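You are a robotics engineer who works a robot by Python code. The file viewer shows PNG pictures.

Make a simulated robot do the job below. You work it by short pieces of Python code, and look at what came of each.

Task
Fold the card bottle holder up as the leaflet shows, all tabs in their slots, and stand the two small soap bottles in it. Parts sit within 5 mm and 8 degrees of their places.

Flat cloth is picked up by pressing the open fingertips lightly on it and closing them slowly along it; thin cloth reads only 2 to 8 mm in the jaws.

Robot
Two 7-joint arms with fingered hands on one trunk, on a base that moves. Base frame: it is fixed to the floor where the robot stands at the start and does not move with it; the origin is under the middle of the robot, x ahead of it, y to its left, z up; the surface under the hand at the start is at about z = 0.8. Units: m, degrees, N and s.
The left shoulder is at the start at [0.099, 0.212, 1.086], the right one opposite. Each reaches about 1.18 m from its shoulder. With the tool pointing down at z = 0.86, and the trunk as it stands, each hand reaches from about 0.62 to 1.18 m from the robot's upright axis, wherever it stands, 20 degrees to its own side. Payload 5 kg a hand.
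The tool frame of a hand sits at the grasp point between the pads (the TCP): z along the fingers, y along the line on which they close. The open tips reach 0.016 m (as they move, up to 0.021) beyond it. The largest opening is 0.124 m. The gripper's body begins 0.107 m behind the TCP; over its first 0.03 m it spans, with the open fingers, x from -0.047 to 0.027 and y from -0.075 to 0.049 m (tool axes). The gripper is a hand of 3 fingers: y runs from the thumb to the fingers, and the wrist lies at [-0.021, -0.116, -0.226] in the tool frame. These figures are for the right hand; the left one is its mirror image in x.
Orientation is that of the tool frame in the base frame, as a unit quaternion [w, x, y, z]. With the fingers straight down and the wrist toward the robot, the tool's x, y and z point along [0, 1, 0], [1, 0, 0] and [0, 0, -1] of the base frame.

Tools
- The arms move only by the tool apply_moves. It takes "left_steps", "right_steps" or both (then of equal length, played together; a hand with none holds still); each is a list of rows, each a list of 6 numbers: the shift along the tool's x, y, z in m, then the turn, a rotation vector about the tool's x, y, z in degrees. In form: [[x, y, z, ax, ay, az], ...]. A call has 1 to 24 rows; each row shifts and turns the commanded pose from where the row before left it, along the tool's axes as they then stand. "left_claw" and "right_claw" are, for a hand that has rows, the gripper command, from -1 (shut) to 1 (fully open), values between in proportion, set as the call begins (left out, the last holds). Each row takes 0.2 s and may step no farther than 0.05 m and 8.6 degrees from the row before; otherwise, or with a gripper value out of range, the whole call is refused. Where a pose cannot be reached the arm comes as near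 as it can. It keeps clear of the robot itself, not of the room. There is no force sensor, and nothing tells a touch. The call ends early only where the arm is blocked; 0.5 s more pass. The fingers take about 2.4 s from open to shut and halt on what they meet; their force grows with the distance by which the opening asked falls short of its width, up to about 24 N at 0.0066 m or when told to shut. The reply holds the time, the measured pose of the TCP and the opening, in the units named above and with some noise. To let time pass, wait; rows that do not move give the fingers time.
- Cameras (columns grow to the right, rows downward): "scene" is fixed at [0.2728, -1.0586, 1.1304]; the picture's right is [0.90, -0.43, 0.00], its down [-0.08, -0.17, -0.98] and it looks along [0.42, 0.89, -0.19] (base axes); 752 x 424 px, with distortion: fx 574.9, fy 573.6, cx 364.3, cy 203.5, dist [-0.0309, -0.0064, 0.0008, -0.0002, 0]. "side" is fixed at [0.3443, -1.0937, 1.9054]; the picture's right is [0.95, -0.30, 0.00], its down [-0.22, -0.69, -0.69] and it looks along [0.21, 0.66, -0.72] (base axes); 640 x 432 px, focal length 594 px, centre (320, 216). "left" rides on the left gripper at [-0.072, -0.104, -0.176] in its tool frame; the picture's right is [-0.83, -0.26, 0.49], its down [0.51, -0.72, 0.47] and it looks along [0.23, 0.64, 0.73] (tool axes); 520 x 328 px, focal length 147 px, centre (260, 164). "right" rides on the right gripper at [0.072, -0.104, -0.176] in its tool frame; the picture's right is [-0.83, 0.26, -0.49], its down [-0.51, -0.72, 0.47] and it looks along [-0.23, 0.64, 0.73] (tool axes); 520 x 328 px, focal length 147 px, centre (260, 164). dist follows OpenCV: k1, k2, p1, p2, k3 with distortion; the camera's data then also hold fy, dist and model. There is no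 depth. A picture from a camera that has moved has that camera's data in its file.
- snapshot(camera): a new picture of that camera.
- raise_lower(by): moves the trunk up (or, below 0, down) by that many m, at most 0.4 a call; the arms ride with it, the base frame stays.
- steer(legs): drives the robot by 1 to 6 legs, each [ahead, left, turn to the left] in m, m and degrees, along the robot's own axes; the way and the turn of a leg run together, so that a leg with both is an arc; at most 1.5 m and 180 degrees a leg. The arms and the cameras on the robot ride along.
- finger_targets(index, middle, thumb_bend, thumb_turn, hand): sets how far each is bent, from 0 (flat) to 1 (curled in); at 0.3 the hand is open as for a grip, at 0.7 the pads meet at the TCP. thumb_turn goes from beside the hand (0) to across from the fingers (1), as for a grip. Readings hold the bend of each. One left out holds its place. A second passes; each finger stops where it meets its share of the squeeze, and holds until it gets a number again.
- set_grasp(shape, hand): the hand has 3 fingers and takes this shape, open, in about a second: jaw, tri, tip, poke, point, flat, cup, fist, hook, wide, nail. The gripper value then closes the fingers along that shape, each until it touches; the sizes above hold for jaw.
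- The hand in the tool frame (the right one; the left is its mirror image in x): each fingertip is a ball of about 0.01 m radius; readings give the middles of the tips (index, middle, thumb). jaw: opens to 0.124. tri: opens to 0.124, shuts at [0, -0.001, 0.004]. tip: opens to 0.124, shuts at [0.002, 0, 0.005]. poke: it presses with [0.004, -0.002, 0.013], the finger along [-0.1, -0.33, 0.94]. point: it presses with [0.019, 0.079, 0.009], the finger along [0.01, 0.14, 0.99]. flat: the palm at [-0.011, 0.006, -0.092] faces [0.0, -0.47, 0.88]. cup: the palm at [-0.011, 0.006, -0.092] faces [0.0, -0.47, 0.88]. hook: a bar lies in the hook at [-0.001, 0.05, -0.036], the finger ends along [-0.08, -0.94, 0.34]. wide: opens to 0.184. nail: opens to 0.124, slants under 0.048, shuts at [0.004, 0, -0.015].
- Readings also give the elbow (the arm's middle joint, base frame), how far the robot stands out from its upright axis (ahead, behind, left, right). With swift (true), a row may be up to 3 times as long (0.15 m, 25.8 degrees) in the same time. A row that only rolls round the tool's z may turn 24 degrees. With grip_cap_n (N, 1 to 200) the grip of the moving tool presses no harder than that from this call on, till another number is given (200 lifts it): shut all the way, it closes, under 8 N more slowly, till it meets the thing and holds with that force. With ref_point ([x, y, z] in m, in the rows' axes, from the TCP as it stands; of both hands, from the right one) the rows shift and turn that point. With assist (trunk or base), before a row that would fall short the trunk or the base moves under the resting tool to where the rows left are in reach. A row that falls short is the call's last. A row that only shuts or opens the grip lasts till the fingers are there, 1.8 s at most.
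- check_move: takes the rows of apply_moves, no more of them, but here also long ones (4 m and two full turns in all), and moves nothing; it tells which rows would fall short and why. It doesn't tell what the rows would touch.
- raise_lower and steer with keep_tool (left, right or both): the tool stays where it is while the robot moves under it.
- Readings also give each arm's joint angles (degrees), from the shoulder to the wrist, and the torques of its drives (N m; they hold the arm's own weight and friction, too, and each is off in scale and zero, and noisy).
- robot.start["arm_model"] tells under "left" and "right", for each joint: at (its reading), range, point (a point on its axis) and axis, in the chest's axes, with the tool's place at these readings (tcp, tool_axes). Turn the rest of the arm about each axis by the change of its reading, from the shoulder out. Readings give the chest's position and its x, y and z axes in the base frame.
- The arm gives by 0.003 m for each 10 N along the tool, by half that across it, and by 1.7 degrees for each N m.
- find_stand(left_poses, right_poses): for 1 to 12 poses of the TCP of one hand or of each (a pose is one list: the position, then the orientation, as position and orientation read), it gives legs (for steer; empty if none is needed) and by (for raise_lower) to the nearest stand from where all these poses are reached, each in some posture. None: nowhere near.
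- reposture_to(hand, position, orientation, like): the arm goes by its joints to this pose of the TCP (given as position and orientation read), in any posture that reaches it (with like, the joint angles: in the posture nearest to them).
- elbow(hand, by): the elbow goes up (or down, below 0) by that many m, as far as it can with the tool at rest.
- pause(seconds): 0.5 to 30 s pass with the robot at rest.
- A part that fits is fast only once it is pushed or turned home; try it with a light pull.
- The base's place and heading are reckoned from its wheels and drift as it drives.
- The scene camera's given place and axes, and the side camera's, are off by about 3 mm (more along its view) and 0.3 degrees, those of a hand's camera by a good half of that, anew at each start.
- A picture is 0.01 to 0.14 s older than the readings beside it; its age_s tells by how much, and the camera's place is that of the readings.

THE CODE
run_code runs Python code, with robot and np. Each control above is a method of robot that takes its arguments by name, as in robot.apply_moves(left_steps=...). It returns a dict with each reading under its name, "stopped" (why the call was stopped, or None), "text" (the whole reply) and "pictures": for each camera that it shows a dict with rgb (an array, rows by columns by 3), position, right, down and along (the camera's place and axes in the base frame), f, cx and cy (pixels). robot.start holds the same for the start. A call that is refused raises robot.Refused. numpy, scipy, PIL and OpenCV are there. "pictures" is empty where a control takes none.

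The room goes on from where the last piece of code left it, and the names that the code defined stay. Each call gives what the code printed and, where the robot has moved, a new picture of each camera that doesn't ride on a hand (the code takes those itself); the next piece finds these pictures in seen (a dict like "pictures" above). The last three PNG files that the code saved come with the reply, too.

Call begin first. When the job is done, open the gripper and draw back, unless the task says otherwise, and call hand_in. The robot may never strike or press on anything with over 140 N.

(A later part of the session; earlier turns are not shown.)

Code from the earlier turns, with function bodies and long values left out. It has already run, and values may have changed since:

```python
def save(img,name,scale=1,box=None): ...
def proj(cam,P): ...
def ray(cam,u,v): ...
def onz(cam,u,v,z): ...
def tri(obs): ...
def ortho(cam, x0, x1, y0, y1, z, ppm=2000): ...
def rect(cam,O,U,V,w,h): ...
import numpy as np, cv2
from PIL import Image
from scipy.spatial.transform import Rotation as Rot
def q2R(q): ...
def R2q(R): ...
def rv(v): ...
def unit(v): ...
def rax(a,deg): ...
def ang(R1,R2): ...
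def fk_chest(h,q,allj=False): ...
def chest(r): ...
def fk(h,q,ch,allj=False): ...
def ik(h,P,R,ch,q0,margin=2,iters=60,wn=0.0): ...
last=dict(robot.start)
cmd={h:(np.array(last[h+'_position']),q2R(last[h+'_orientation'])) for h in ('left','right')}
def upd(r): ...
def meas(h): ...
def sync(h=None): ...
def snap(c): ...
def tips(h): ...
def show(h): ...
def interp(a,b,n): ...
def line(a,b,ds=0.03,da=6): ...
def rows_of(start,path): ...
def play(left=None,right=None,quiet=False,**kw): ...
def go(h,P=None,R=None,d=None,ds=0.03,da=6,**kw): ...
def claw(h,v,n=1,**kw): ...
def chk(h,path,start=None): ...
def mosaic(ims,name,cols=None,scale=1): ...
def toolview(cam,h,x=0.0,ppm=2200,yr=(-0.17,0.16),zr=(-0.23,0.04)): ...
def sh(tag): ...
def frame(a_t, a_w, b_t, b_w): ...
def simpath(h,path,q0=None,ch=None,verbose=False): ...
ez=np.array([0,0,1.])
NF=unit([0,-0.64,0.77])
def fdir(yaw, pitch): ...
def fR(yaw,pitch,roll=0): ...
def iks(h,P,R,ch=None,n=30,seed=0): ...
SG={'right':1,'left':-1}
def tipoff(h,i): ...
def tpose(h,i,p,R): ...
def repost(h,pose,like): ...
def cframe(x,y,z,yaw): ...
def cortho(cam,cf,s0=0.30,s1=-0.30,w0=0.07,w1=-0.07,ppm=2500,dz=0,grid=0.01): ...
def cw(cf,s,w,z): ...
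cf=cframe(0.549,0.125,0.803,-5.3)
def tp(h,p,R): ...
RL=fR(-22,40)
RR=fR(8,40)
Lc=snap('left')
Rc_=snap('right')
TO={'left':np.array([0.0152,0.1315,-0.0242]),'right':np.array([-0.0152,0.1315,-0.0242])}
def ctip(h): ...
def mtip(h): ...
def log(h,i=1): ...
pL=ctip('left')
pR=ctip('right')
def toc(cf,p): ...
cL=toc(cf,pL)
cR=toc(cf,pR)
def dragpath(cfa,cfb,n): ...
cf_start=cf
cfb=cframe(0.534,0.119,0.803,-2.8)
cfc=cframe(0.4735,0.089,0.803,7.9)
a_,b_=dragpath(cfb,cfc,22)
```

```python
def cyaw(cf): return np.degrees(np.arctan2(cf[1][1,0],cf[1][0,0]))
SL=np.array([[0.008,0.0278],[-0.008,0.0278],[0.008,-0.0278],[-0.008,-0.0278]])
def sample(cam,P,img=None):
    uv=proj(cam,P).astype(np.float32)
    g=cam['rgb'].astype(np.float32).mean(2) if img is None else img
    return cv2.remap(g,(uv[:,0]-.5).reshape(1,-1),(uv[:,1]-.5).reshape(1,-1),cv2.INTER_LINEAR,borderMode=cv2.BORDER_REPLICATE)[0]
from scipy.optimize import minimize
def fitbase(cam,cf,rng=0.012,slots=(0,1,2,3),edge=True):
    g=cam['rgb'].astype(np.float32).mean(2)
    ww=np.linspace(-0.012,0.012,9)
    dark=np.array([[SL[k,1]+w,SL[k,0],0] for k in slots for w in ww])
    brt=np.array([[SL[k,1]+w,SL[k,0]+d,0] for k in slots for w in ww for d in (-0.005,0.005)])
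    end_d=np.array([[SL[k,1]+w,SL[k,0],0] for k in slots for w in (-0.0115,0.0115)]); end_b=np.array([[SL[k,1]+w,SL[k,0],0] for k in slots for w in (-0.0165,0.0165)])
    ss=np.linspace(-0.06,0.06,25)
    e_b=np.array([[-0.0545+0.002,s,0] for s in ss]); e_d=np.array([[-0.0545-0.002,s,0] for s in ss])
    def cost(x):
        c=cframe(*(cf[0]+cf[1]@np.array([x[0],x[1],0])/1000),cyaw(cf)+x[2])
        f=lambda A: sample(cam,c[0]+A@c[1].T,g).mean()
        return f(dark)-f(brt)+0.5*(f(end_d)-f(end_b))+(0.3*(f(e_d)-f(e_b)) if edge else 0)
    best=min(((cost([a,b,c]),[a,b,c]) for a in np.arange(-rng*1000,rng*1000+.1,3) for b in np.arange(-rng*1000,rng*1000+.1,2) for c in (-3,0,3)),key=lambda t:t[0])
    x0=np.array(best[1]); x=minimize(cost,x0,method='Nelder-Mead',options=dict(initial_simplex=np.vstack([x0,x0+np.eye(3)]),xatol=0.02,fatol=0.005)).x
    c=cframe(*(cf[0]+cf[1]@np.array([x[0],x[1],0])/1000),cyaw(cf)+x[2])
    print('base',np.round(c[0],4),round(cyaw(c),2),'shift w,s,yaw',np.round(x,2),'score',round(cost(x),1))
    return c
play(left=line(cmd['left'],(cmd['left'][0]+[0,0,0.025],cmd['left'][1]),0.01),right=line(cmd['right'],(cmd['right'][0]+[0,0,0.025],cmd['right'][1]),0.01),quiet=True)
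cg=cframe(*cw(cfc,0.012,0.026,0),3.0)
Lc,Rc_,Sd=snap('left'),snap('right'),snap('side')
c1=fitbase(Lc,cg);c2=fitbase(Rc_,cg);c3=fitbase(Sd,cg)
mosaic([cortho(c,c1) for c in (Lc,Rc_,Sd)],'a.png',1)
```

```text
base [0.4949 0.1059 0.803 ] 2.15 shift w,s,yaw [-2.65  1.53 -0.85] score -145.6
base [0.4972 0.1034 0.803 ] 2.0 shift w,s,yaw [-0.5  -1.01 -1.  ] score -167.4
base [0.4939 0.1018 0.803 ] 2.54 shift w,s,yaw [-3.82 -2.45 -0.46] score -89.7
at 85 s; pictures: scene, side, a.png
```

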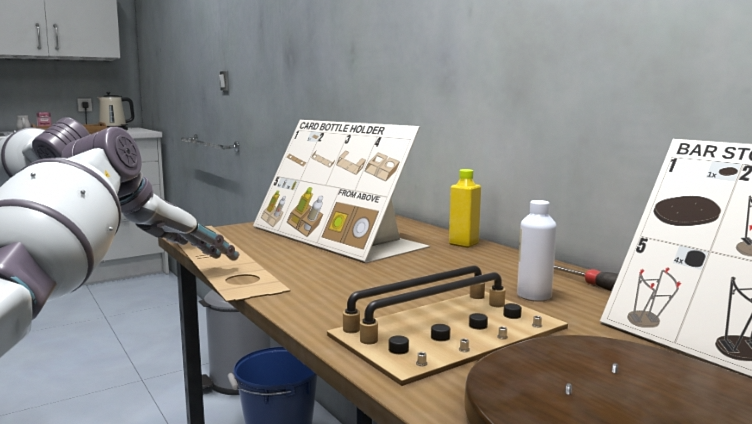

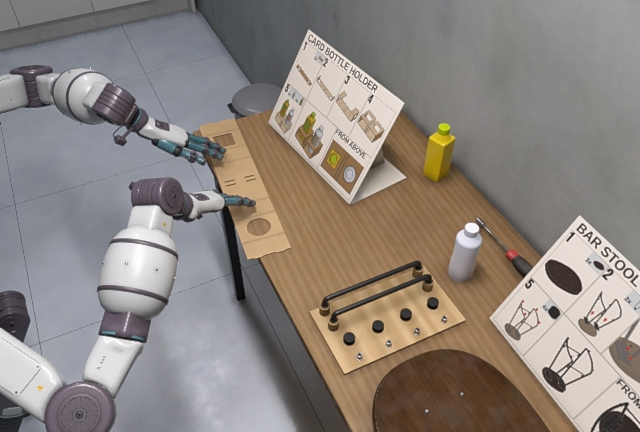

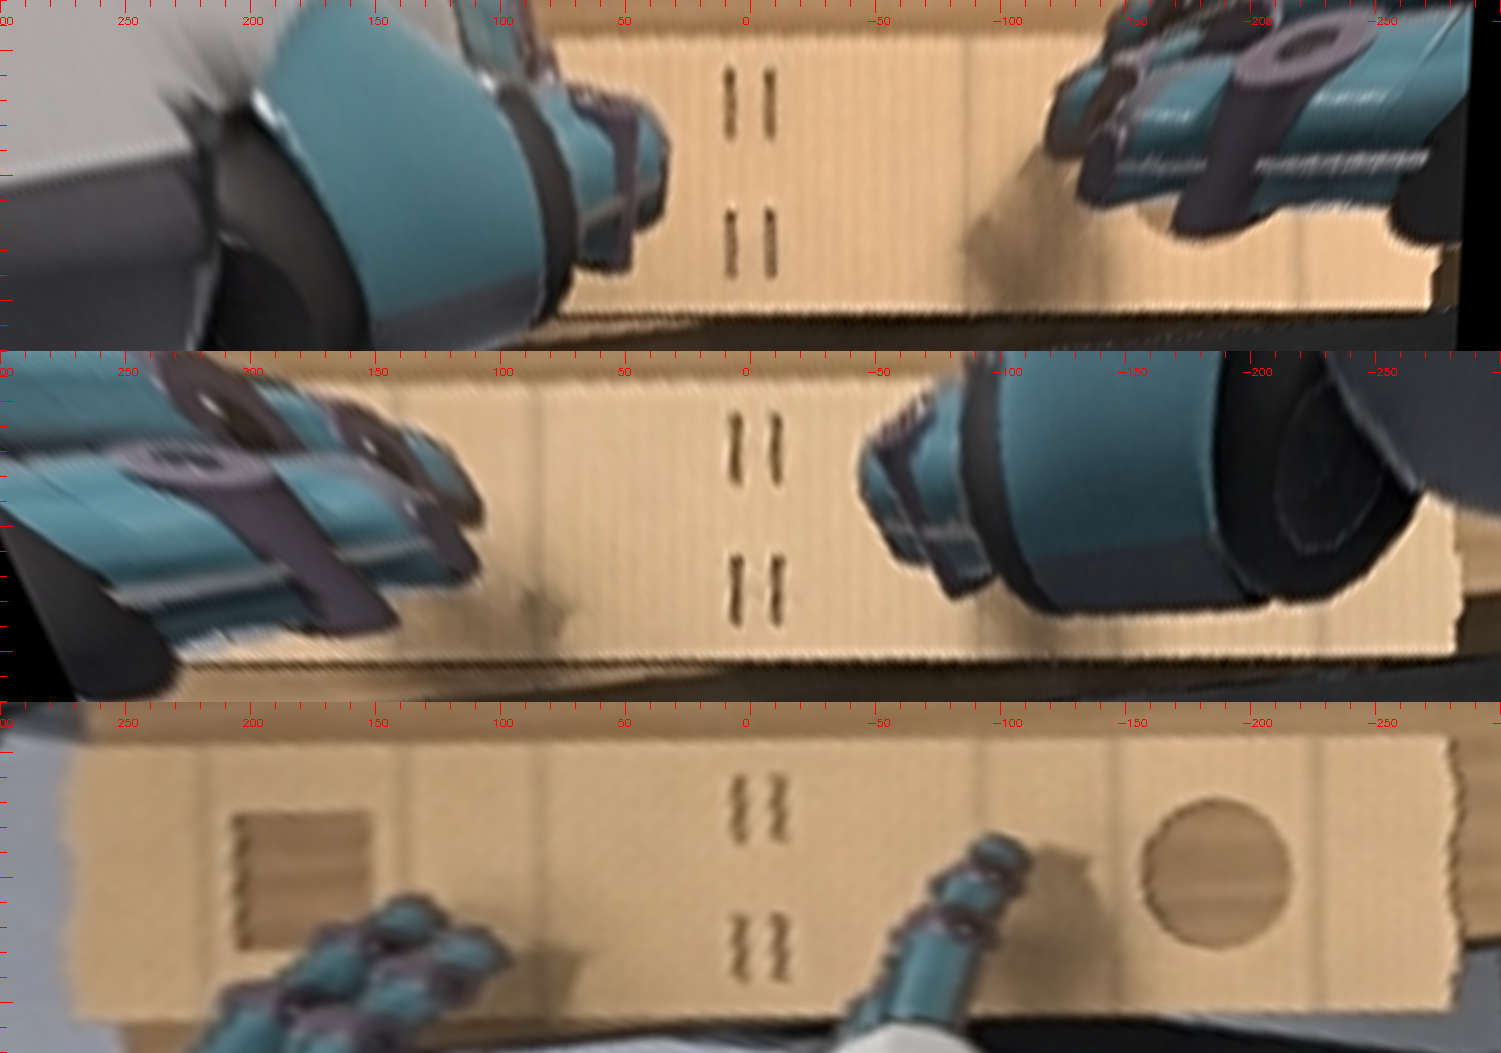

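```python
def avgcf(*cs): return cframe(*np.mean([c[0] for c in cs],0),np.mean([cyaw(c) for c in cs]))
cf=avgcf(c1,c2)
cL=np.array([0.115,0.035,0.004]);cR=np.array([-0.115,0.025,0.004])
RL=cmd['left'][1];RR=cmd['right'][1]
up=np.array([0,0,0.02])
play(left=line(cmd['left'],tp('left',cw(cf,*cL)+up,RL),0.02),right=line(cmd['right'],tp('right',cw(cf,*cR)+up,RR),0.02),quiet=True)
play(left=line(cmd['left'],tp('left',cw(cf,*cL),RL),0.005),right=line(cmd['right'],tp('right',cw(cf,*cR),RR),0.005),quiet=True)
goal=cframe(*cw(cfc,0.005,0,0),7.9)
for it in range(4):
    dl=cw(goal,*cL)-cw(cf,*cL); dr=cw(goal,*cR)-cw(cf,*cR)
    if max(np.linalg.norm(dl),np.linalg.norm(dr))<0.003: break
    n=int(max(np.linalg.norm(dl),np.linalg.norm(dr))/0.004)+1
    play(left=interp(cmd['left'],(cmd['left'][0]+dl,RL),n),right=interp(cmd['right'],(cmd['right'][0]+dr,RR),n),quiet=True)
    g=cframe(*(cf[0]+0.75*(goal[0]-cf[0])),cyaw(cf)+0.7*(7.9-cyaw(cf)))
    Lc,Rc_=snap('left'),snap('right'); cf=avgcf(fitbase(Lc,g,0.008),fitbase(Rc_,g,0.008))
    print(toc(cf,ctip('left')),toc(cf,ctip('right')))
mosaic([cortho(c,goal) for c in (Lc,Rc_,snap('side'))],'a.png',1)
```

```text
base [0.4756 0.0971 0.803 ] 7.17 shift w,s,yaw [-2.93  0.83  1.01] score -183.9
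base [0.4812 0.0962 0.803 ] 6.9 shift w,s,yaw [ 2.49 -0.67  0.75] score -190.9
[0.1135 0.0274 0.004 ] [-0.1166  0.0209  0.004 ]
base [0.4736 0.0944 0.803 ] 7.21 shift w,s,yaw [-0.64 -0.11 -0.43] score -187.9
base [0.4772 0.0947 0.803 ] 7.67 shift w,s,yaw [ 3.   -0.32  0.03] score -172.7
[0.1135 0.0238 0.004 ] [-0.1167  0.0191  0.004 ]
base [0.4722 0.0941 0.803 ] 7.41 shift w,s,yaw [-1.25  0.17 -0.35] score -185.9
base [0.4749 0.0936 0.803 ] 7.85 shift w,s,yaw [ 1.37 -0.7   0.08] score -192.7
[0.1139 0.0225 0.004 ] [-0.1163  0.0189  0.004 ]
at 92 s; pictures: scene, side, a.png
```

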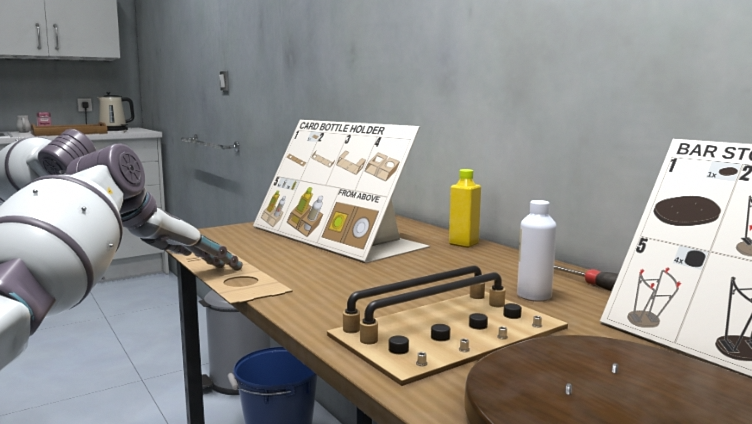

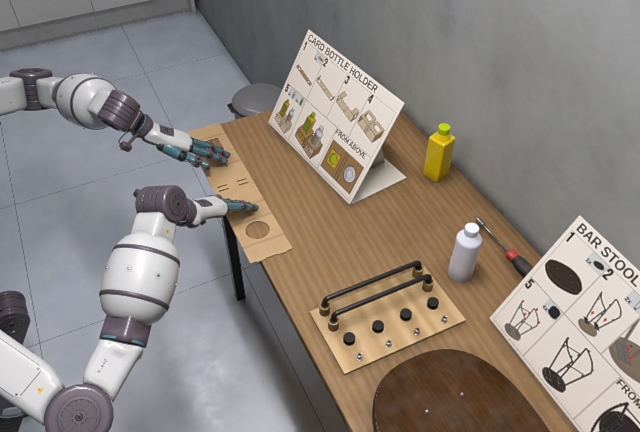

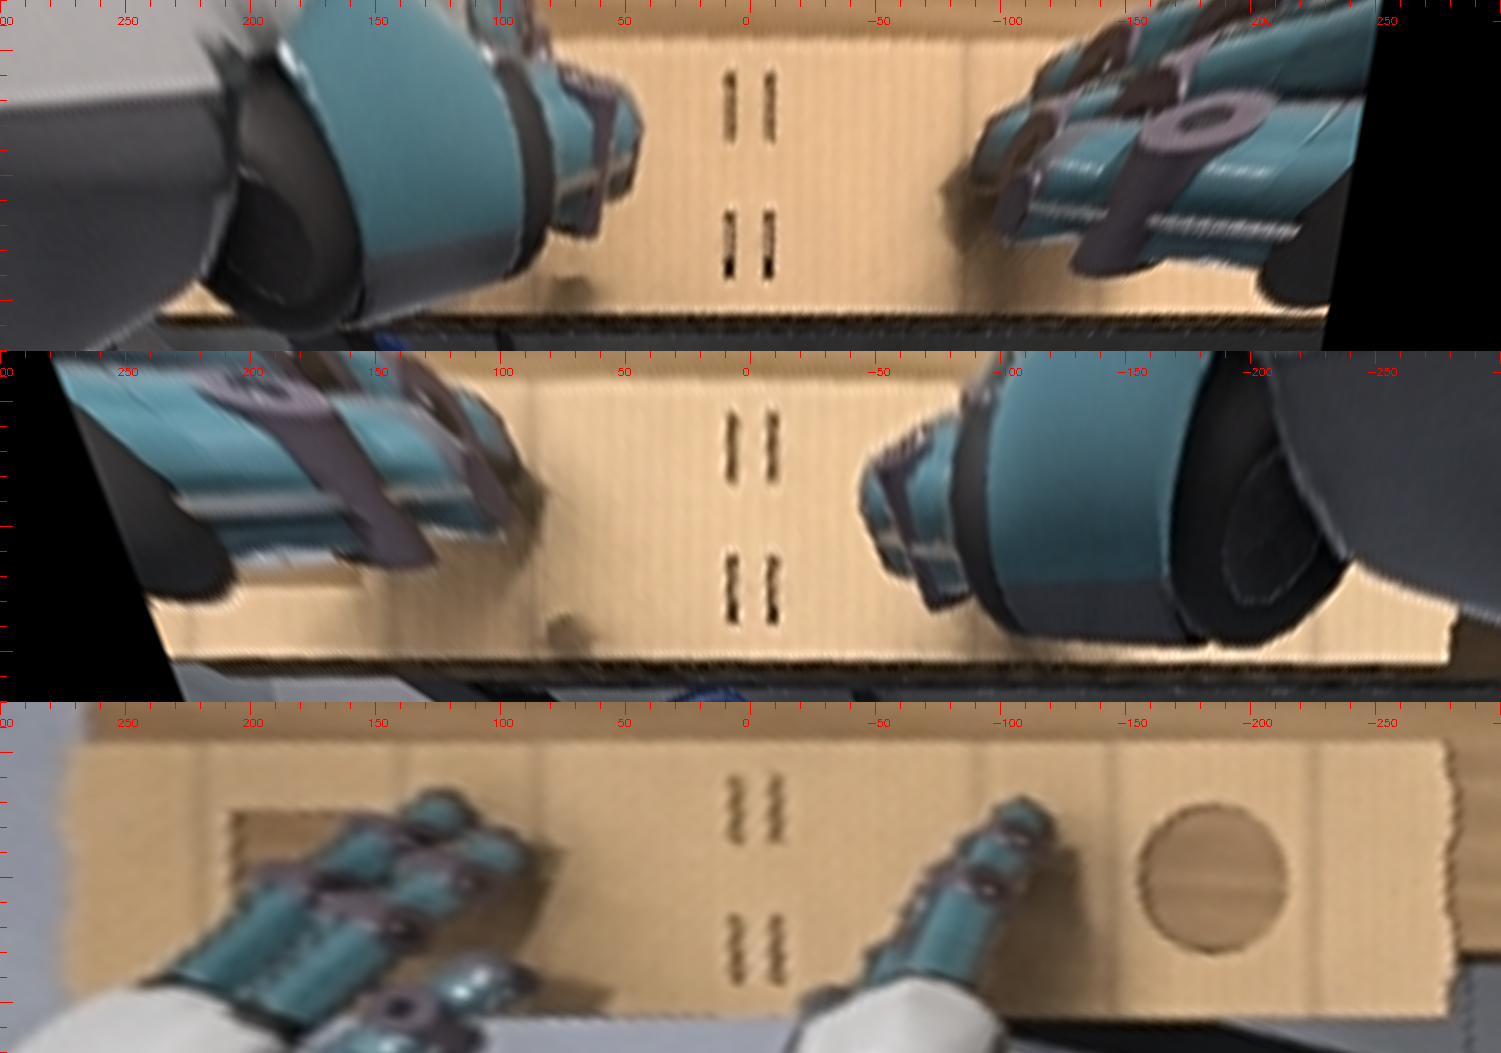

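```python
play(left=line(cmd['left'],(cmd['left'][0]+[0,0,0.04],cmd['left'][1]),0.008),right=line(cmd['right'],(cmd['right'][0]+[0,0,0.04],cmd['right'][1]),0.008),quiet=True)
Lc,Rc_=snap('left'),snap('right'); cf=avgcf(fitbase(Lc,cf,0.005),fitbase(Rc_,cf,0.005))
lib=r'''
BODY=[('wrist',(-0.021,-0.116,-0.226),(-0.021,-0.075,-0.17),0.043),('j6',(-0.021,-0.149,-0.27),(-0.021,-0.149,-0.27),0.062),
 ('palmA',(-0.022,-0.06,-0.15),(-0.02,0.035,-0.103),0.019),('palmB',(0.008,-0.06,-0.145),(0.01,0.03,-0.103),0.019),
 ('cam',(0.072,-0.104,-0.176),(0.06,-0.14,-0.23),0.018)]
IDX=[('index',(0.01,0.038,-0.097),(0.016,0.119,-0.030),0.011)]
CAPS={'flat':BODY+IDX+[('middle',(-0.016,0.045,-0.098),(-0.0152,0.1315,-0.0242),0.0105),('th1',(0.02,-0.038,-0.115),(0.04,0.005,-0.09),0.018),('th2',(0.04,0.005,-0.09),(0.051,0.069,-0.058),0.012)],
 'rod':BODY+IDX+[('m1',(-0.016,0.045,-0.098),(-0.016,0.043,-0.037),0.012),('m2',(-0.016,0.043,-0.037),(-0.014,0.003,-0.04),0.012),('th1',(0.0,-0.036,-0.118),(0.012,-0.03,-0.06),0.018),('th2',(0.012,-0.03,-0.06),(0.02,0.01,-0.033),0.013),('th3',(0.02,0.01,-0.033),(0.024,0.037,-0.032),0.011)]}
def balls(h,pose,shape):
    P,R=pose; m=np.array([SG[h],1,1]); pts=[];rad=[];nm=[]
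    for n,a,b,r in CAPS[shape]:
        a=np.array(a)*m;b=np.array(b)*m;k=int(np.linalg.norm(b-a)/0.005)+2
        for t in np.linspace(0,1,k): pts.append(a+(b-a)*t);rad.append(r);nm.append(n)
    return P+np.array(pts)@R.T,np.array(rad),nm
def handdist(pl,sl,pr,sr):
    A,ra,na=balls('left',pl,sl);B,rb,nb=balls('right',pr,sr)
    D=np.linalg.norm(A[:,None]-B[None],axis=2)-ra[:,None]-rb[None]; i,j=np.unravel_index(D.argmin(),D.shape)
    return round(D[i,j]*1000,1),na[i],nb[j]
TABLE=cframe(0.4735,0.089,0.800,7.9); TEDGE=-0.031
def tabledist(h,pose,shape):
    A,r,n=balls(h,pose,shape); q=(A-TABLE[0])@TABLE[1]
    dw=TEDGE-q[:,0]; dz=np.maximum(q[:,2],-0.035-q[:,2])
    d=np.hypot(np.maximum(dw,0),np.maximum(dz,0))+np.minimum(np.maximum(dw,dz),0)-r; i=d.argmin(); return round(d[i]*1000,1),n[i]
LEN=[0.087,0.0545,0.0805,0.0525]; HW=0.0545; TH=0.003
def chain(angs):
    # (outward, up) of the hinges and the end, mid plane, relative to the base top
    p=np.array([LEN[0],-TH/2]); out=[p]; a=0
    for L,t in zip(LEN[1:],angs):
        a+=t; p=p+L*np.array([np.cos(np.radians(a)),np.sin(np.radians(a))]); out.append(p)
    return np.array(out)
def carddist(h,pose,shape,cf,aL,aR,per=False):
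    A,r,n=balls(h,pose,shape); q=(A-cf[0])@cf[1]; res=[]
    dw=np.maximum(np.abs(q[:,0])-HW,0)
    for sd_,an in ((1,aL),(-1,aR)):
        c=np.vstack([[0,-TH/2],chain(an)])*[sd_,1]
        for k in range(4):
            a,b=c[k],c[k+1]; t=np.clip(((q[:,1:]-a)@(b-a))/((b-a)@(b-a)),0,1)
            d=np.hypot(np.maximum(np.linalg.norm(q[:,1:]-a-t[:,None]*(b-a),axis=1)-TH/2,0),dw)-r; i=d.argmin()
            res.append((round(d[i]*1000,1),('L' if sd_>0 else 'R')+str(k),n[i]))
    res.sort(); return res[:3]
TI={'left':np.array([-0.016,0.119,-0.030]),'right':np.array([0.016,0.119,-0.030])}
def ip(h,p,R): return (np.array(p,float)-R@TI[h],R)
def itip(h,m=True):
    P,R=meas(h) if m else cmd[h]; return P+R@TI[h]
def arcpt(hinge,th,r,off=0.0118):
    t=np.radians(th); return hinge+r*np.array([np.cos(t),np.sin(t)])+off*np.array([np.sin(t),-np.cos(t)])
'''
open('lib3.py','w').write(lib); exec(lib)
a=np.radians(7.8); ed=np.array([np.cos(a),np.sin(a),0]); el=np.array([-np.sin(a),np.cos(a),0])
hold=tp('left',cw(cf,-0.207,-0.023,0.009),fR(-60,38))
Rp=fR(15,-8)
print(tabledist('left',hold,'flat'),np.round(iks('left',*hold)[:3],2))
def flap_pt(th,sd_=-1):
    r=0.045-0.00015*max(th,0); o=arcpt(chain([0,0,0])[2],th,r); w=np.interp(th,[36,65],[-0.045,-0.02])
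    return cw(cf,sd_*o[0],w,o[1])
for th in (-10,0,20,36,50,65,90,110):
    p=ip('right',flap_pt(th),Rp)
    print(th,handdist(hold,'flat',p,'rod'),tabledist('right',p,'rod'),carddist('right',p,'rod',cf,[0,0,0],[0,0,max(th,0)])[:2],carddist('left',hold,'flat',cf,[0,0,0],[0,0,max(th,0)])[:2])
print(np.round(iks('right',*ip('right',flap_pt(0),Rp))[:3],2))
```

```text
base [0.4733 0.0932 0.803 ] 7.75 shift w,s,yaw [-0.37 -0.64  0.12] score -178.6
base [0.4734 0.0935 0.803 ] 8.85 shift w,s,yaw [-0.18 -0.33  1.22] score -178.3
(np.float64(1.5), 'middle') [[ 93.95  23.22 -58.73 102.79  58.73 -72.7    6.66  41.21   0.09   0.43   0.86]
 [106.01  27.96 -74.4  102.79  65.51 -61.42  13.13  41.21   0.11   0.47   0.94]
 [ 84.87  16.64 -46.15 102.79  51.74 -82.24  -0.1   32.76   0.07   0.38   0.8 ]]
-10 (np.float64(42.7), 'index', 'index') (np.float64(0.7), 'index') [(np.float64(6.9), 'R3', 'index'), (np.float64(34.0), 'R2', 'index')] [(np.float64(-1.5), 'R2', 'middle'), (np.float64(6.3), 'R3', 'middle')]
0 (np.float64(41.2), 'index', 'index') (np.float64(0.7), 'index') [(np.float64(-0.7), 'R3', 'index'), (np.float64(34.0), 'R2', 'index')] [(np.float64(-1.5), 'R2', 'middle'), (np.float64(6.3), 'R3', 'middle')]
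20 (np.float64(34.8), 'index', 'index') (np.float64(1.6), 'index') [(np.float64(-0.7), 'R3', 'index'), (np.float64(31.1), 'R2', 'index')] [(np.float64(-1.5), 'R2', 'middle'), (np.float64(6.3), 'R3', 'middle')]
36 (np.float64(29.0), 'index', 'index') (np.float64(8.2), 'index') [(np.float64(-0.7), 'R3', 'index'), (np.float64(28.8), 'R2', 'index')] [(np.float64(-1.5), 'R2', 'middle'), (np.float64(6.3), 'R3', 'middle')]
50 (np.float64(27.0), 'index', 'index') (np.float64(11.4), 'index') [(np.float64(-0.7), 'R3', 'index'), (np.float64(26.8), 'R2', 'index')] [(np.float64(-1.5), 'R2', 'middle'), (np.float64(6.0), 'R3', 'index')]
65 (np.float64(22.4), 'middle', 'index') (np.float64(15.2), 'index') [(np.float64(-0.7), 'R3', 'index'), (np.float64(24.7), 'R2', 'index')] [(np.float64(-1.5), 'R2', 'middle'), (np.float64(4.0), 'R3', 'index')]
90 (np.float64(12.5), 'index', 'index') (np.float64(19.7), 'index') [(np.float64(-0.7), 'R3', 'index'), (np.float64(21.0), 'R2', 'index')] [(np.float64(-1.6), 'R3', 'index'), (np.float64(-1.5), 'R2', 'middle')]
110 (np.float64(2.8), 'index', 'index') (np.float64(19.0), 'index') [(np.float64(-0.7), 'R3', 'index'), (np.float64(16.0), 'R2', 'index')] [(np.float64(-7.4), 'R3', 'index'), (np.float64(-1.5), 'R2', 'middle')]
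[[ 46.6   66.14 -41.02 113.74 125.69  25.08 -65.94  30.26  -0.11  -0.61   0.88]
 [ 30.4   15.01  12.9  113.74  58.36 -33.18 -38.45  30.26  -0.22  -0.33   0.63]
 [ 29.03  21.98   8.12 113.74  55.55 -26.79 -30.14  30.26  -0.22  -0.38   0.64]]
at 93 s; pictures: scene, side
```

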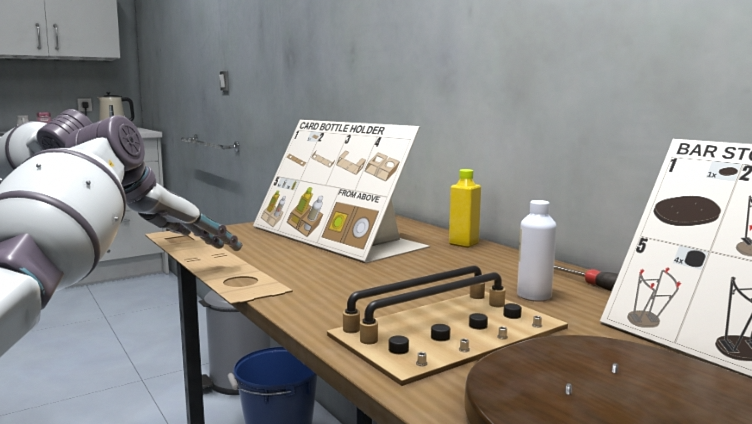

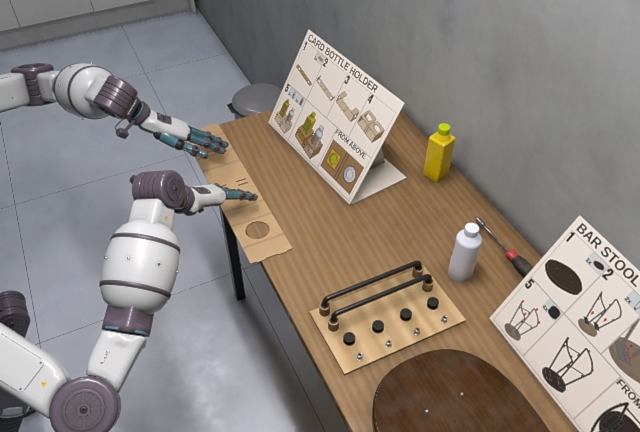

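```python
cf=cframe(0.4734,0.0935,0.803,7.75)
hold=ip('left',cw(cf,-0.206,-0.023,0.009),fR(-35,28))
print(tabledist('left',hold,'rod'),np.round(iks('left',*hold)[:3],2))
Rp=fR(20,-8)
for th in (-10,0,20,36,50,65,90,110):
    p=ip('right',flap_pt(th),Rp)
    print(th,handdist(hold,'rod',p,'rod'),tabledist('right',p,'rod'),carddist('right',p,'rod',cf,[0,0,0],[0,0,max(th,0)])[:1],carddist('left',hold,'rod',cf,[0,0,0],[0,0,max(th,0)])[:3])
def partdist(h,pose,shape,cf,aL,aR):
    A,r,n=balls(h,pose,shape); out={}
    for nm in set(n):
        CAPS['tmp']=[c for c in CAPS[shape] if c[0]==nm]
        out[nm]=(float(carddist(h,pose,'tmp',cf,aL,aR)[0][0]),float(tabledist(h,pose,'tmp')[0]))
    return sorted(out.items(),key=lambda t:min(t[1]))[:4]
print(partdist('left',hold,'rod',cf,[0,0,0],[0,0,90]))
print(partdist('right',ip('right',flap_pt(90),Rp),'rod',cf,[0,0,0],[0,0,90]))
np.set_printoptions(legacy='1.25')
```

```text
(np.float64(1.0), 'index') [[ 77.89  15.82 -50.42 111.02  24.12 -77.59  27.9   32.98   0.03   0.37   0.75]
 [ 86.94  21.64 -61.3  111.02  28.3  -72.66  38.22  32.98   0.06   0.41   0.81]
 [ 89.57  22.89 -64.39 111.02  29.26 -71.25  40.93  32.98   0.07   0.42   0.83]]
-10 (np.float64(47.1), 'index', 'index') (np.float64(3.2), 'index') [(np.float64(6.9), 'R3', 'index')] [(np.float64(-2.0), 'R2', 'index'), (np.float64(0.3), 'R1', 'm1'), (np.float64(6.6), 'R3', 'index')]
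0 (np.float64(46.6), 'index', 'index') (np.float64(3.2), 'index') [(np.float64(-0.7), 'R3', 'index')] [(np.float64(-2.0), 'R2', 'index'), (np.float64(0.3), 'R1', 'm1'), (np.float64(6.6), 'R3', 'index')]
20 (np.float64(41.8), 'index', 'index') (np.float64(4.0), 'index') [(np.float64(-0.7), 'R3', 'index')] [(np.float64(-2.0), 'R2', 'index'), (np.float64(0.3), 'R1', 'm1'), (np.float64(6.6), 'R3', 'index')]
36 (np.float64(37.3), 'index', 'index') (np.float64(9.8), 'index') [(np.float64(-0.7), 'R3', 'index')] [(np.float64(-2.0), 'R2', 'index'), (np.float64(0.3), 'R1', 'm1'), (np.float64(6.6), 'R3', 'index')]
50 (np.float64(29.3), 'index', 'index') (np.float64(11.7), 'index') [(np.float64(-0.7), 'R3', 'index')] [(np.float64(-2.0), 'R2', 'index'), (np.float64(0.3), 'R1', 'm1'), (np.float64(6.6), 'R3', 'index')]
65 (np.float64(22.8), 'index', 'index') (np.float64(15.5), 'index') [(np.float64(-0.7), 'R3', 'index')] [(np.float64(-2.0), 'R2', 'index'), (np.float64(0.3), 'R1', 'm1'), (np.float64(6.4), 'R3', 'index')]
90 (np.float64(13.0), 'index', 'index') (np.float64(19.1), 'm1') [(np.float64(-0.7), 'R3', 'index')] [(np.float64(-2.0), 'R2', 'index'), (np.float64(0.3), 'R1', 'm1'), (np.float64(3.5), 'R3', 'index')]
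110 (np.float64(4.9), 'index', 'index') (np.float64(19.1), 'm1') [(np.float64(-0.7), 'R3', 'index')] [(np.float64(-2.0), 'R2', 'index'), (np.float64(-1.1), 'R3', 'index'), (np.float64(0.3), 'R1', 'm1')]
[('index', (-2.0, 1.0)), ('m2', (0.3, 23.8)), ('m1', (0.3, 23.8)), ('th3', (28.3, 51.6))]
[('index', (-0.7, 20.0)), ('m2', (51.3, 19.1)), ('m1', (51.3, 19.1)), ('th3', (30.1, 34.1))]
at 93 s; pictures: none, as the robot has not moved
```

```python
for yaw,pit,rol in [(-25,20,0),(-20,20,0),(-25,15,0),(-25,20,-20),(-25,20,20),(-35,20,-20),(-35,20,20),(-30,50,0),(-15,20,0)]:
    hold=ip('left',cw(cf,-0.206,-0.023,0.009),fR(yaw,pit,rol)); p=ip('right',flap_pt(110),fR(25,-8))
    CAPS['rodx']=[c for c in CAPS['rod'] if c[0]!='index']
    print(yaw,pit,rol,handdist(hold,'rodx',p,'rodx'),carddist('left',hold,'rodx',cf,[0,0,0],[0,0,90])[0],tabledist('left',hold,'rodx'),np.round(hold[1]@NF,2))
```

```text
-25 20 0 (43.0, 'th3', 'th3') (11.1, 'R2', 'm1') (33.4, 'm1') [-0.33  0.1  -0.94]
-20 20 0 (37.9, 'th3', 'th3') (16.0, 'R2', 'm1') (38.4, 'm1') [-0.33  0.07 -0.94]
-25 15 0 (40.2, 'th3', 'th3') (11.7, 'R2', 'm1') (31.6, 'm1') [-0.25  0.08 -0.97]
-25 20 -20 (32.8, 'th3', 'th3') (21.9, 'R2', 'm1') (43.0, 'm1') [-0.41 -0.23 -0.88]
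-25 20 20 (56.4, 'th3', 'th3') (0.7, 'R1', 'm1') (24.2, 'm1') [-0.21  0.42 -0.88]
-35 20 -20 (43.0, 'th3', 'th3') (12.3, 'R2', 'm1') (34.0, 'm1') [-0.44 -0.16 -0.88]
-35 20 20 (66.0, 'th3', 'th3') (-9.3, 'R1', 'm1') (11.6, 'm1') [-0.13  0.45 -0.88]
-30 50 0 (68.0, 'th3', 'th3') (21.6, 'R1', 'm1') (39.2, 'm1') [-0.71  0.29 -0.64]
-15 20 0 (32.6, 'th3', 'th3') (20.4, 'R2', 'm1') (43.0, 'm1') [-0.34  0.04 -0.94]
at 93 s; pictures: none, as the robot has not moved
```

```python
def both(l=None,r=None,ds=0.03,da=6,**kw):
    n=max([len(line(cmd[h],p,ds,da)) for h,p in (('left',l),('right',r)) if p is not None])
    return play(left=interp(cmd['left'],l,n) if l is not None else None,right=interp(cmd['right'],r,n) if r is not None else None,**kw)
both(ip('left',cw(cf,0.10,-0.08,0.12),fR(-20,40)),ip('right',cw(cf,-0.22,-0.10,0.12),fR(20,30)))
def rod(h):
    upd(robot.set_grasp(shape='point',hand=h)); upd(robot.finger_targets(index=0.0,middle=1.0,thumb_bend=1.0,hand=h)); upd(robot.pause(seconds=2)); print(h,last[h+'_fingertips'],last[h+'_bend'])
rod('left');rod('right')
Rp=fR(25,-8)
t=ip('right',cw(cf,-0.265,-0.10,-0.02),Rp)
print(np.round(simpath('right',line(cmd['right'],t))[::2],1))
both(r=t)
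print(last['right_elbow'])
Rc_=snap('right'); save(Rc_,'r.png',2)
```

```text
left P [0.2676 0.2236 0.8933] err mm [ 0.   1.  -0.3] rot [ 0.3 -0.1  0.4] w 0.119 q [96.7, 53.2, -50.8, 131.7, 57.9, -88.4, 47.3]
right P [ 0.3135 -0.2057  0.8755] err mm [ 1.3 -1.2  2.2] rot [0.3 0.2 0.1] w 0.0 q [67.2, 75.6, -26.7, 133.6, 60.9, -61.5, 33.0]
left [[-0.0156, 0.1184, -0.0308], [0.0144, -0.0091, -0.0687], [-0.0244, 0.0429, -0.0427]] [0.0, 1.0, 1.0, 0.85]
right [[0.0158, 0.1181, -0.03], [-0.0138, -0.0093, -0.07], [0.0227, 0.0433, -0.0445]] [0.0, 1.0, 1.0, 0.86]
[[ 59.   78.8 -26.3 134.   52.6 -49.6  36.4   0. ]
 [ 43.4  80.6 -24.2 131.   29.4 -29.2  49.3   0.2]
 [ 28.   71.1 -15.3 124.3   4.7 -15.4  59.3   0. ]
 [ 22.8  55.1  -9.4 114.1  -6.5   0.8  55.3   0.1]]
right P [ 0.3734 -0.2269  0.675 ] err mm [3.3 0.4 0.2] rot [0.3 0.1 0.3] w 0.0624 q [23.6, 55.4, -10.0, 113.5, -1.6, 1.1, 51.0]
[-0.2049, -0.5895, 0.8118]
at 107 s; pictures: scene, side, r.png
```

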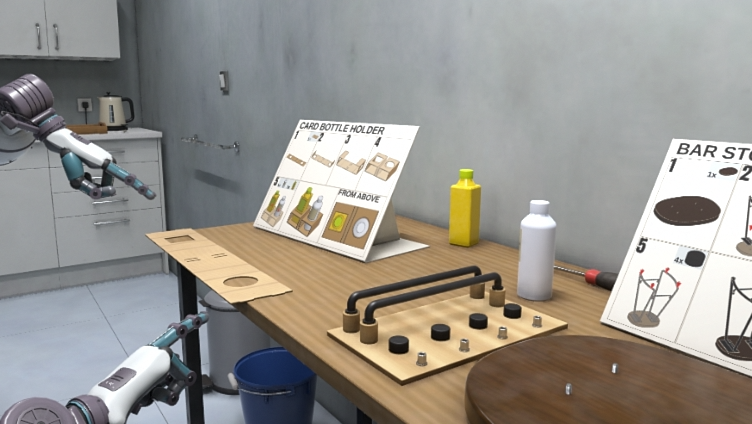

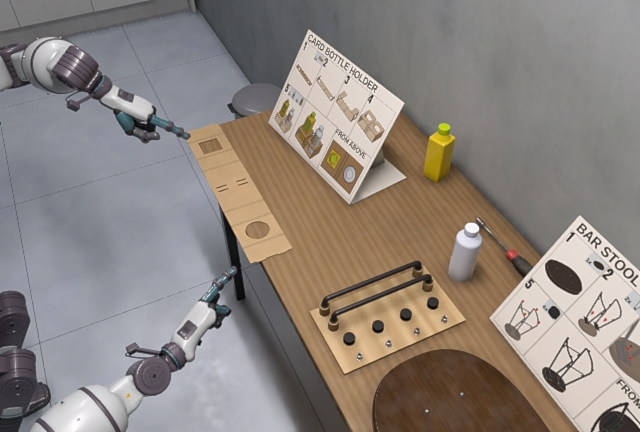

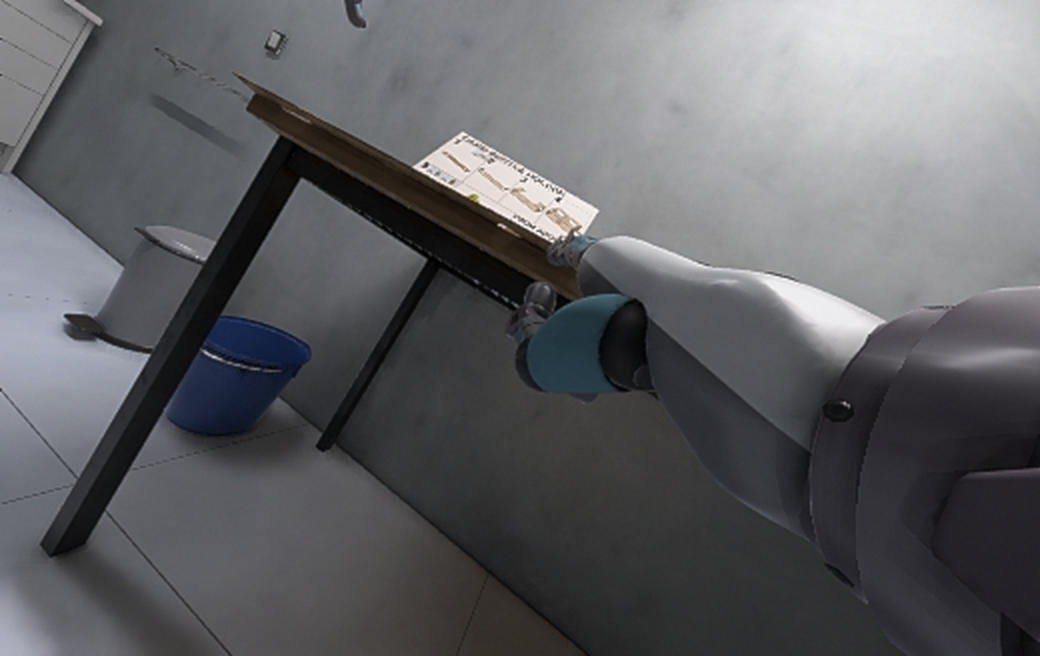

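```python
r=upd(robot.elbow(hand='right',by=-0.12)); show('right'); print(last['right_elbow'])
RH=fR(-35,50)
both(l=ip('left',cw(cf,-0.206,-0.023,0.05),RH))
def resync(hs=('left','right'),n=8,amp=0.002,apply=True):
    E={h:[] for h in hs}; base={h:cmd[h] for h in hs}
    for k in range(n):
        d=ez*amp*(1 if k%2==0 else 0)
        play(**{h:[(base[h][0]+d,base[h][1])] for h in hs},quiet=True)
        for h in hs:
            P,R=meas(h); E[h].append(np.r_[(P-cmd[h][0])*1000,np.degrees(Rot.from_matrix(R@cmd[h][1].T).as_rotvec())])
    for h in hs:
        e=np.array(E[h]); m=e.mean(0); print(h,'mean',np.round(m,2),'sd',np.round(e.std(0),2))
        if apply: cmd[h]=(cmd[h][0]+m[:3]/1000,rv(m[3:])@cmd[h][1])
resync(n=10)
```

```text
right P [ 0.3735 -0.2264  0.6748] err mm [3.4 0.9 0. ] rot [-0.   0.1  0.1] w 0.0624 q [22.8, 33.6, 6.8, 113.7, -94.9, 23.7, 130.4]
[-0.2506, -0.4704, 0.6931]
left P [ 0.3753 -0.0424  0.8422] err mm [-1.5  1.1 -2.5] rot [-0.2 -0.   0. ] w 0.0624 q [105.4, 17.3, -65.0, 101.7, 55.5, -90.7, 39.0]
left mean [ 0.4   0.42 -1.28 -0.19 -0.07  0.03] sd [0.71 0.31 0.85 0.05 0.03 0.  ]
right mean [ 1.26 -0.82  0.53 -0.03  0.06  0.13] sd [0.62 0.67 1.05 0.06 0.04 0.09]
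at 118 s; pictures: scene, side
```

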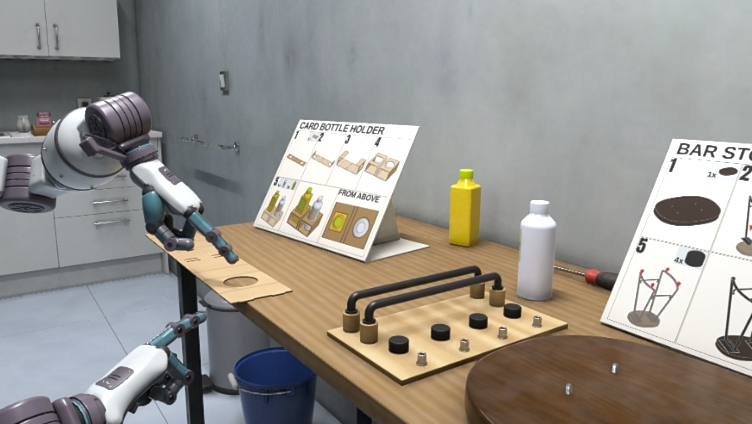

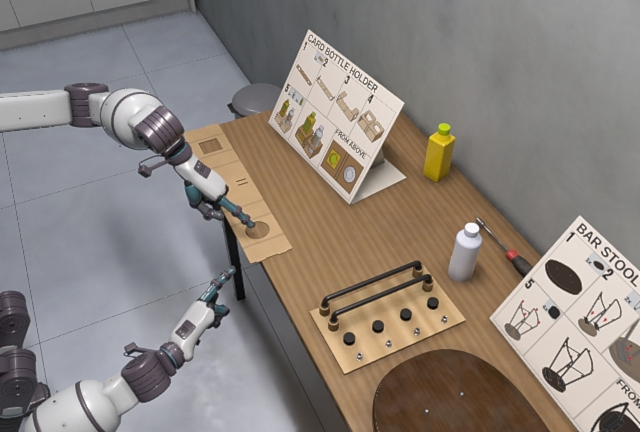

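```python
t=ip('right',cw(cf,-0.33,-0.19,-0.0),fR(15,5))
both(r=t)
q0=np.array(last['right_joint angles'])
q,e=ik('right',*t,chest(last),[35,30,0,125,40,-40,-10]); print(q,e)
for tt in np.linspace(0,1,7):
    P,R,pts,_=fk('right',q0+(q-q0)*tt,chest(last),True); print(np.round(toc(cf,P+R@TI['right']),3),np.round(pts[3],3),handdist(cmd['left'],'rod',(P,R),'rod'))
```

```text
right P [ 0.2614 -0.3045  0.711 ] err mm [-0.   0.6  0.5] rot [ 0.  -0.1 -0.1] w 0.0624 q [11.1, 23.8, 27.2, 131.8, -121.0, 45.0, 156.4]
[  3.5084  37.9208  22.9377 131.8637  53.6498 -31.5146  -9.1189] 0.00011950160396369613
[-0.33  -0.189 -0.001] [-0.354 -0.423  0.681] (179.7, 'th3', 'index')
[-0.286 -0.22   0.095] [-0.357 -0.441  0.692] (152.7, 'th2', 'index')
[-0.306 -0.24   0.169] [-0.359 -0.458  0.704] (150.6, 'cam', 'index')
[-0.359 -0.231  0.194] [-0.36  -0.475  0.716] (193.8, 'cam', 'index')
[-0.402 -0.2    0.16 ] [-0.36  -0.491  0.729] (243.1, 'cam', 'index')
[-0.397 -0.175  0.082] [-0.36  -0.506  0.743] (224.0, 'th3', 'index')
[-0.33 -0.19 -0.  ] [-0.359 -0.522  0.756] (179.5, 'th3', 'index')
at 120 s; pictures: scene, side
```

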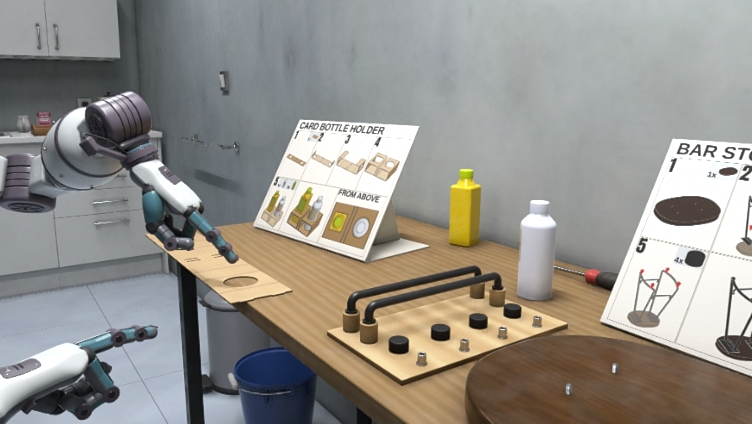

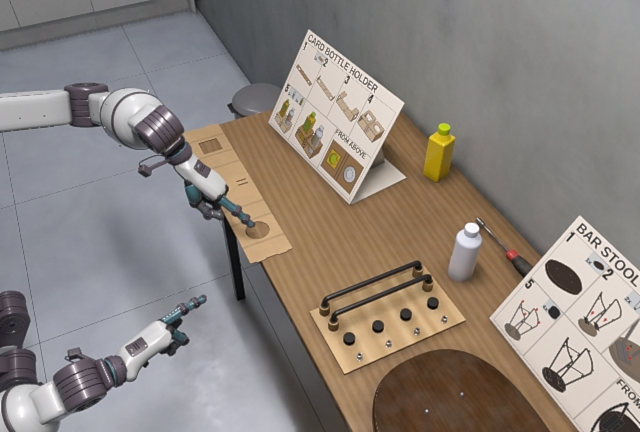

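```python
q,e=ik('right',*t,chest(last),[25,20,15,130,40,-45,-20]); print(q)
repost('right',t,q)
Rp=fR(20,0)
both(r=ip('right',cw(cf,-0.267,-0.085,-0.022),Rp)); print(last['right_elbow'])
resync(('right',),n=8)
both(l=ip('left',cw(cf,-0.206,-0.023,0.02),RH),ds=0.01)
Lc=snap('left'); save(Lc,'l.png',4,(200,20,460,220))
def marks(cam,pts,box=None,scale=4,col=(255,0,0),name='m.png',rad=None,lines=None):
    box=box or (0,0,cam['rgb'].shape[1],cam['rgb'].shape[0])
    im=np.array(Image.fromarray(cam['rgb']).crop(box).resize((int((box[2]-box[0])*scale),int((box[3]-box[1])*scale)),Image.BICUBIC))
    f=lambda P:(proj(cam,P)-box[:2])*scale
    if pts is not None and len(pts):
        for p,P in zip(f(pts),np.atleast_2d(pts)):
            rr=3 if rad is None else int(rad*cam['f']/((P-cam['position'])@cam['along'])*scale)
            cv2.circle(im,(int(p[0]),int(p[1])),rr,col,1)
    for ln in lines or []:
        cv2.polylines(im,[np.round(f(ln)*8).astype(np.int32)],False,(0,255,0),1,cv2.LINE_AA,3)
    if name: save(im,name)
    return im
def cardlines(cf,aL,aR,zoff=0):
    out=[]
    for sd_,an in ((1,aL),(-1,aR)):
        c=np.vstack([[0,-TH/2],chain(an)])
        for w in (-HW,HW): out.append(np.array([cw(cf,sd_*p[0],w,p[1]) for p in c]))
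        for p in c[1:]: out.append(np.array([cw(cf,sd_*p[0],w,p[1]) for w in (-HW,HW)]))
    return out
marks(Lc,[itip('left')],(200,20,460,220),4,rad=0.01,lines=cardlines(cf,[0,0,0],[0,0,0]),name='l.png')
marks(snap('scene'),[itip('left'),itip('right')],(130,200,330,340),5,rad=0.01,lines=cardlines(cf,[0,0,0],[0,0,0]),name='s.png');
```

```text
[  9.588   26.7188  26.3699 131.8527  58.7261 -42.5261 -21.3319]
right P [ 0.2611 -0.3046  0.7113] err mm [-0.3  0.5  0.8] rot [-0.1 -0.1  0.2] w 0.0622 q [5.2, 34.8, 23.7, 131.8, 55.9, -34.4, -13.4]
right P [ 0.3721 -0.2309  0.6808] err mm [ 3.4 -0.5 -1.1] rot [-0.   0.2  0.1] w 0.0622 q [23.6, 34.8, 6.6, 118.8, 55.4, -29.5, -18.5]
[-0.2428, -0.4788, 0.6996]
right mean [0.55 0.29 0.26 0.12 0.04 0.17] sd [1.07 0.59 0.6  0.03 0.04 0.02]
left P [ 0.3757 -0.0427  0.8141] err mm [-1.1  0.8 -0.6] rot [ 0.2 -0.2 -0. ] w 0.0624 q [103.4, 17.4, -66.1, 101.5, 53.2, -89.3, 38.7]
at 132 s; pictures: scene, side, l.png, s.png
```

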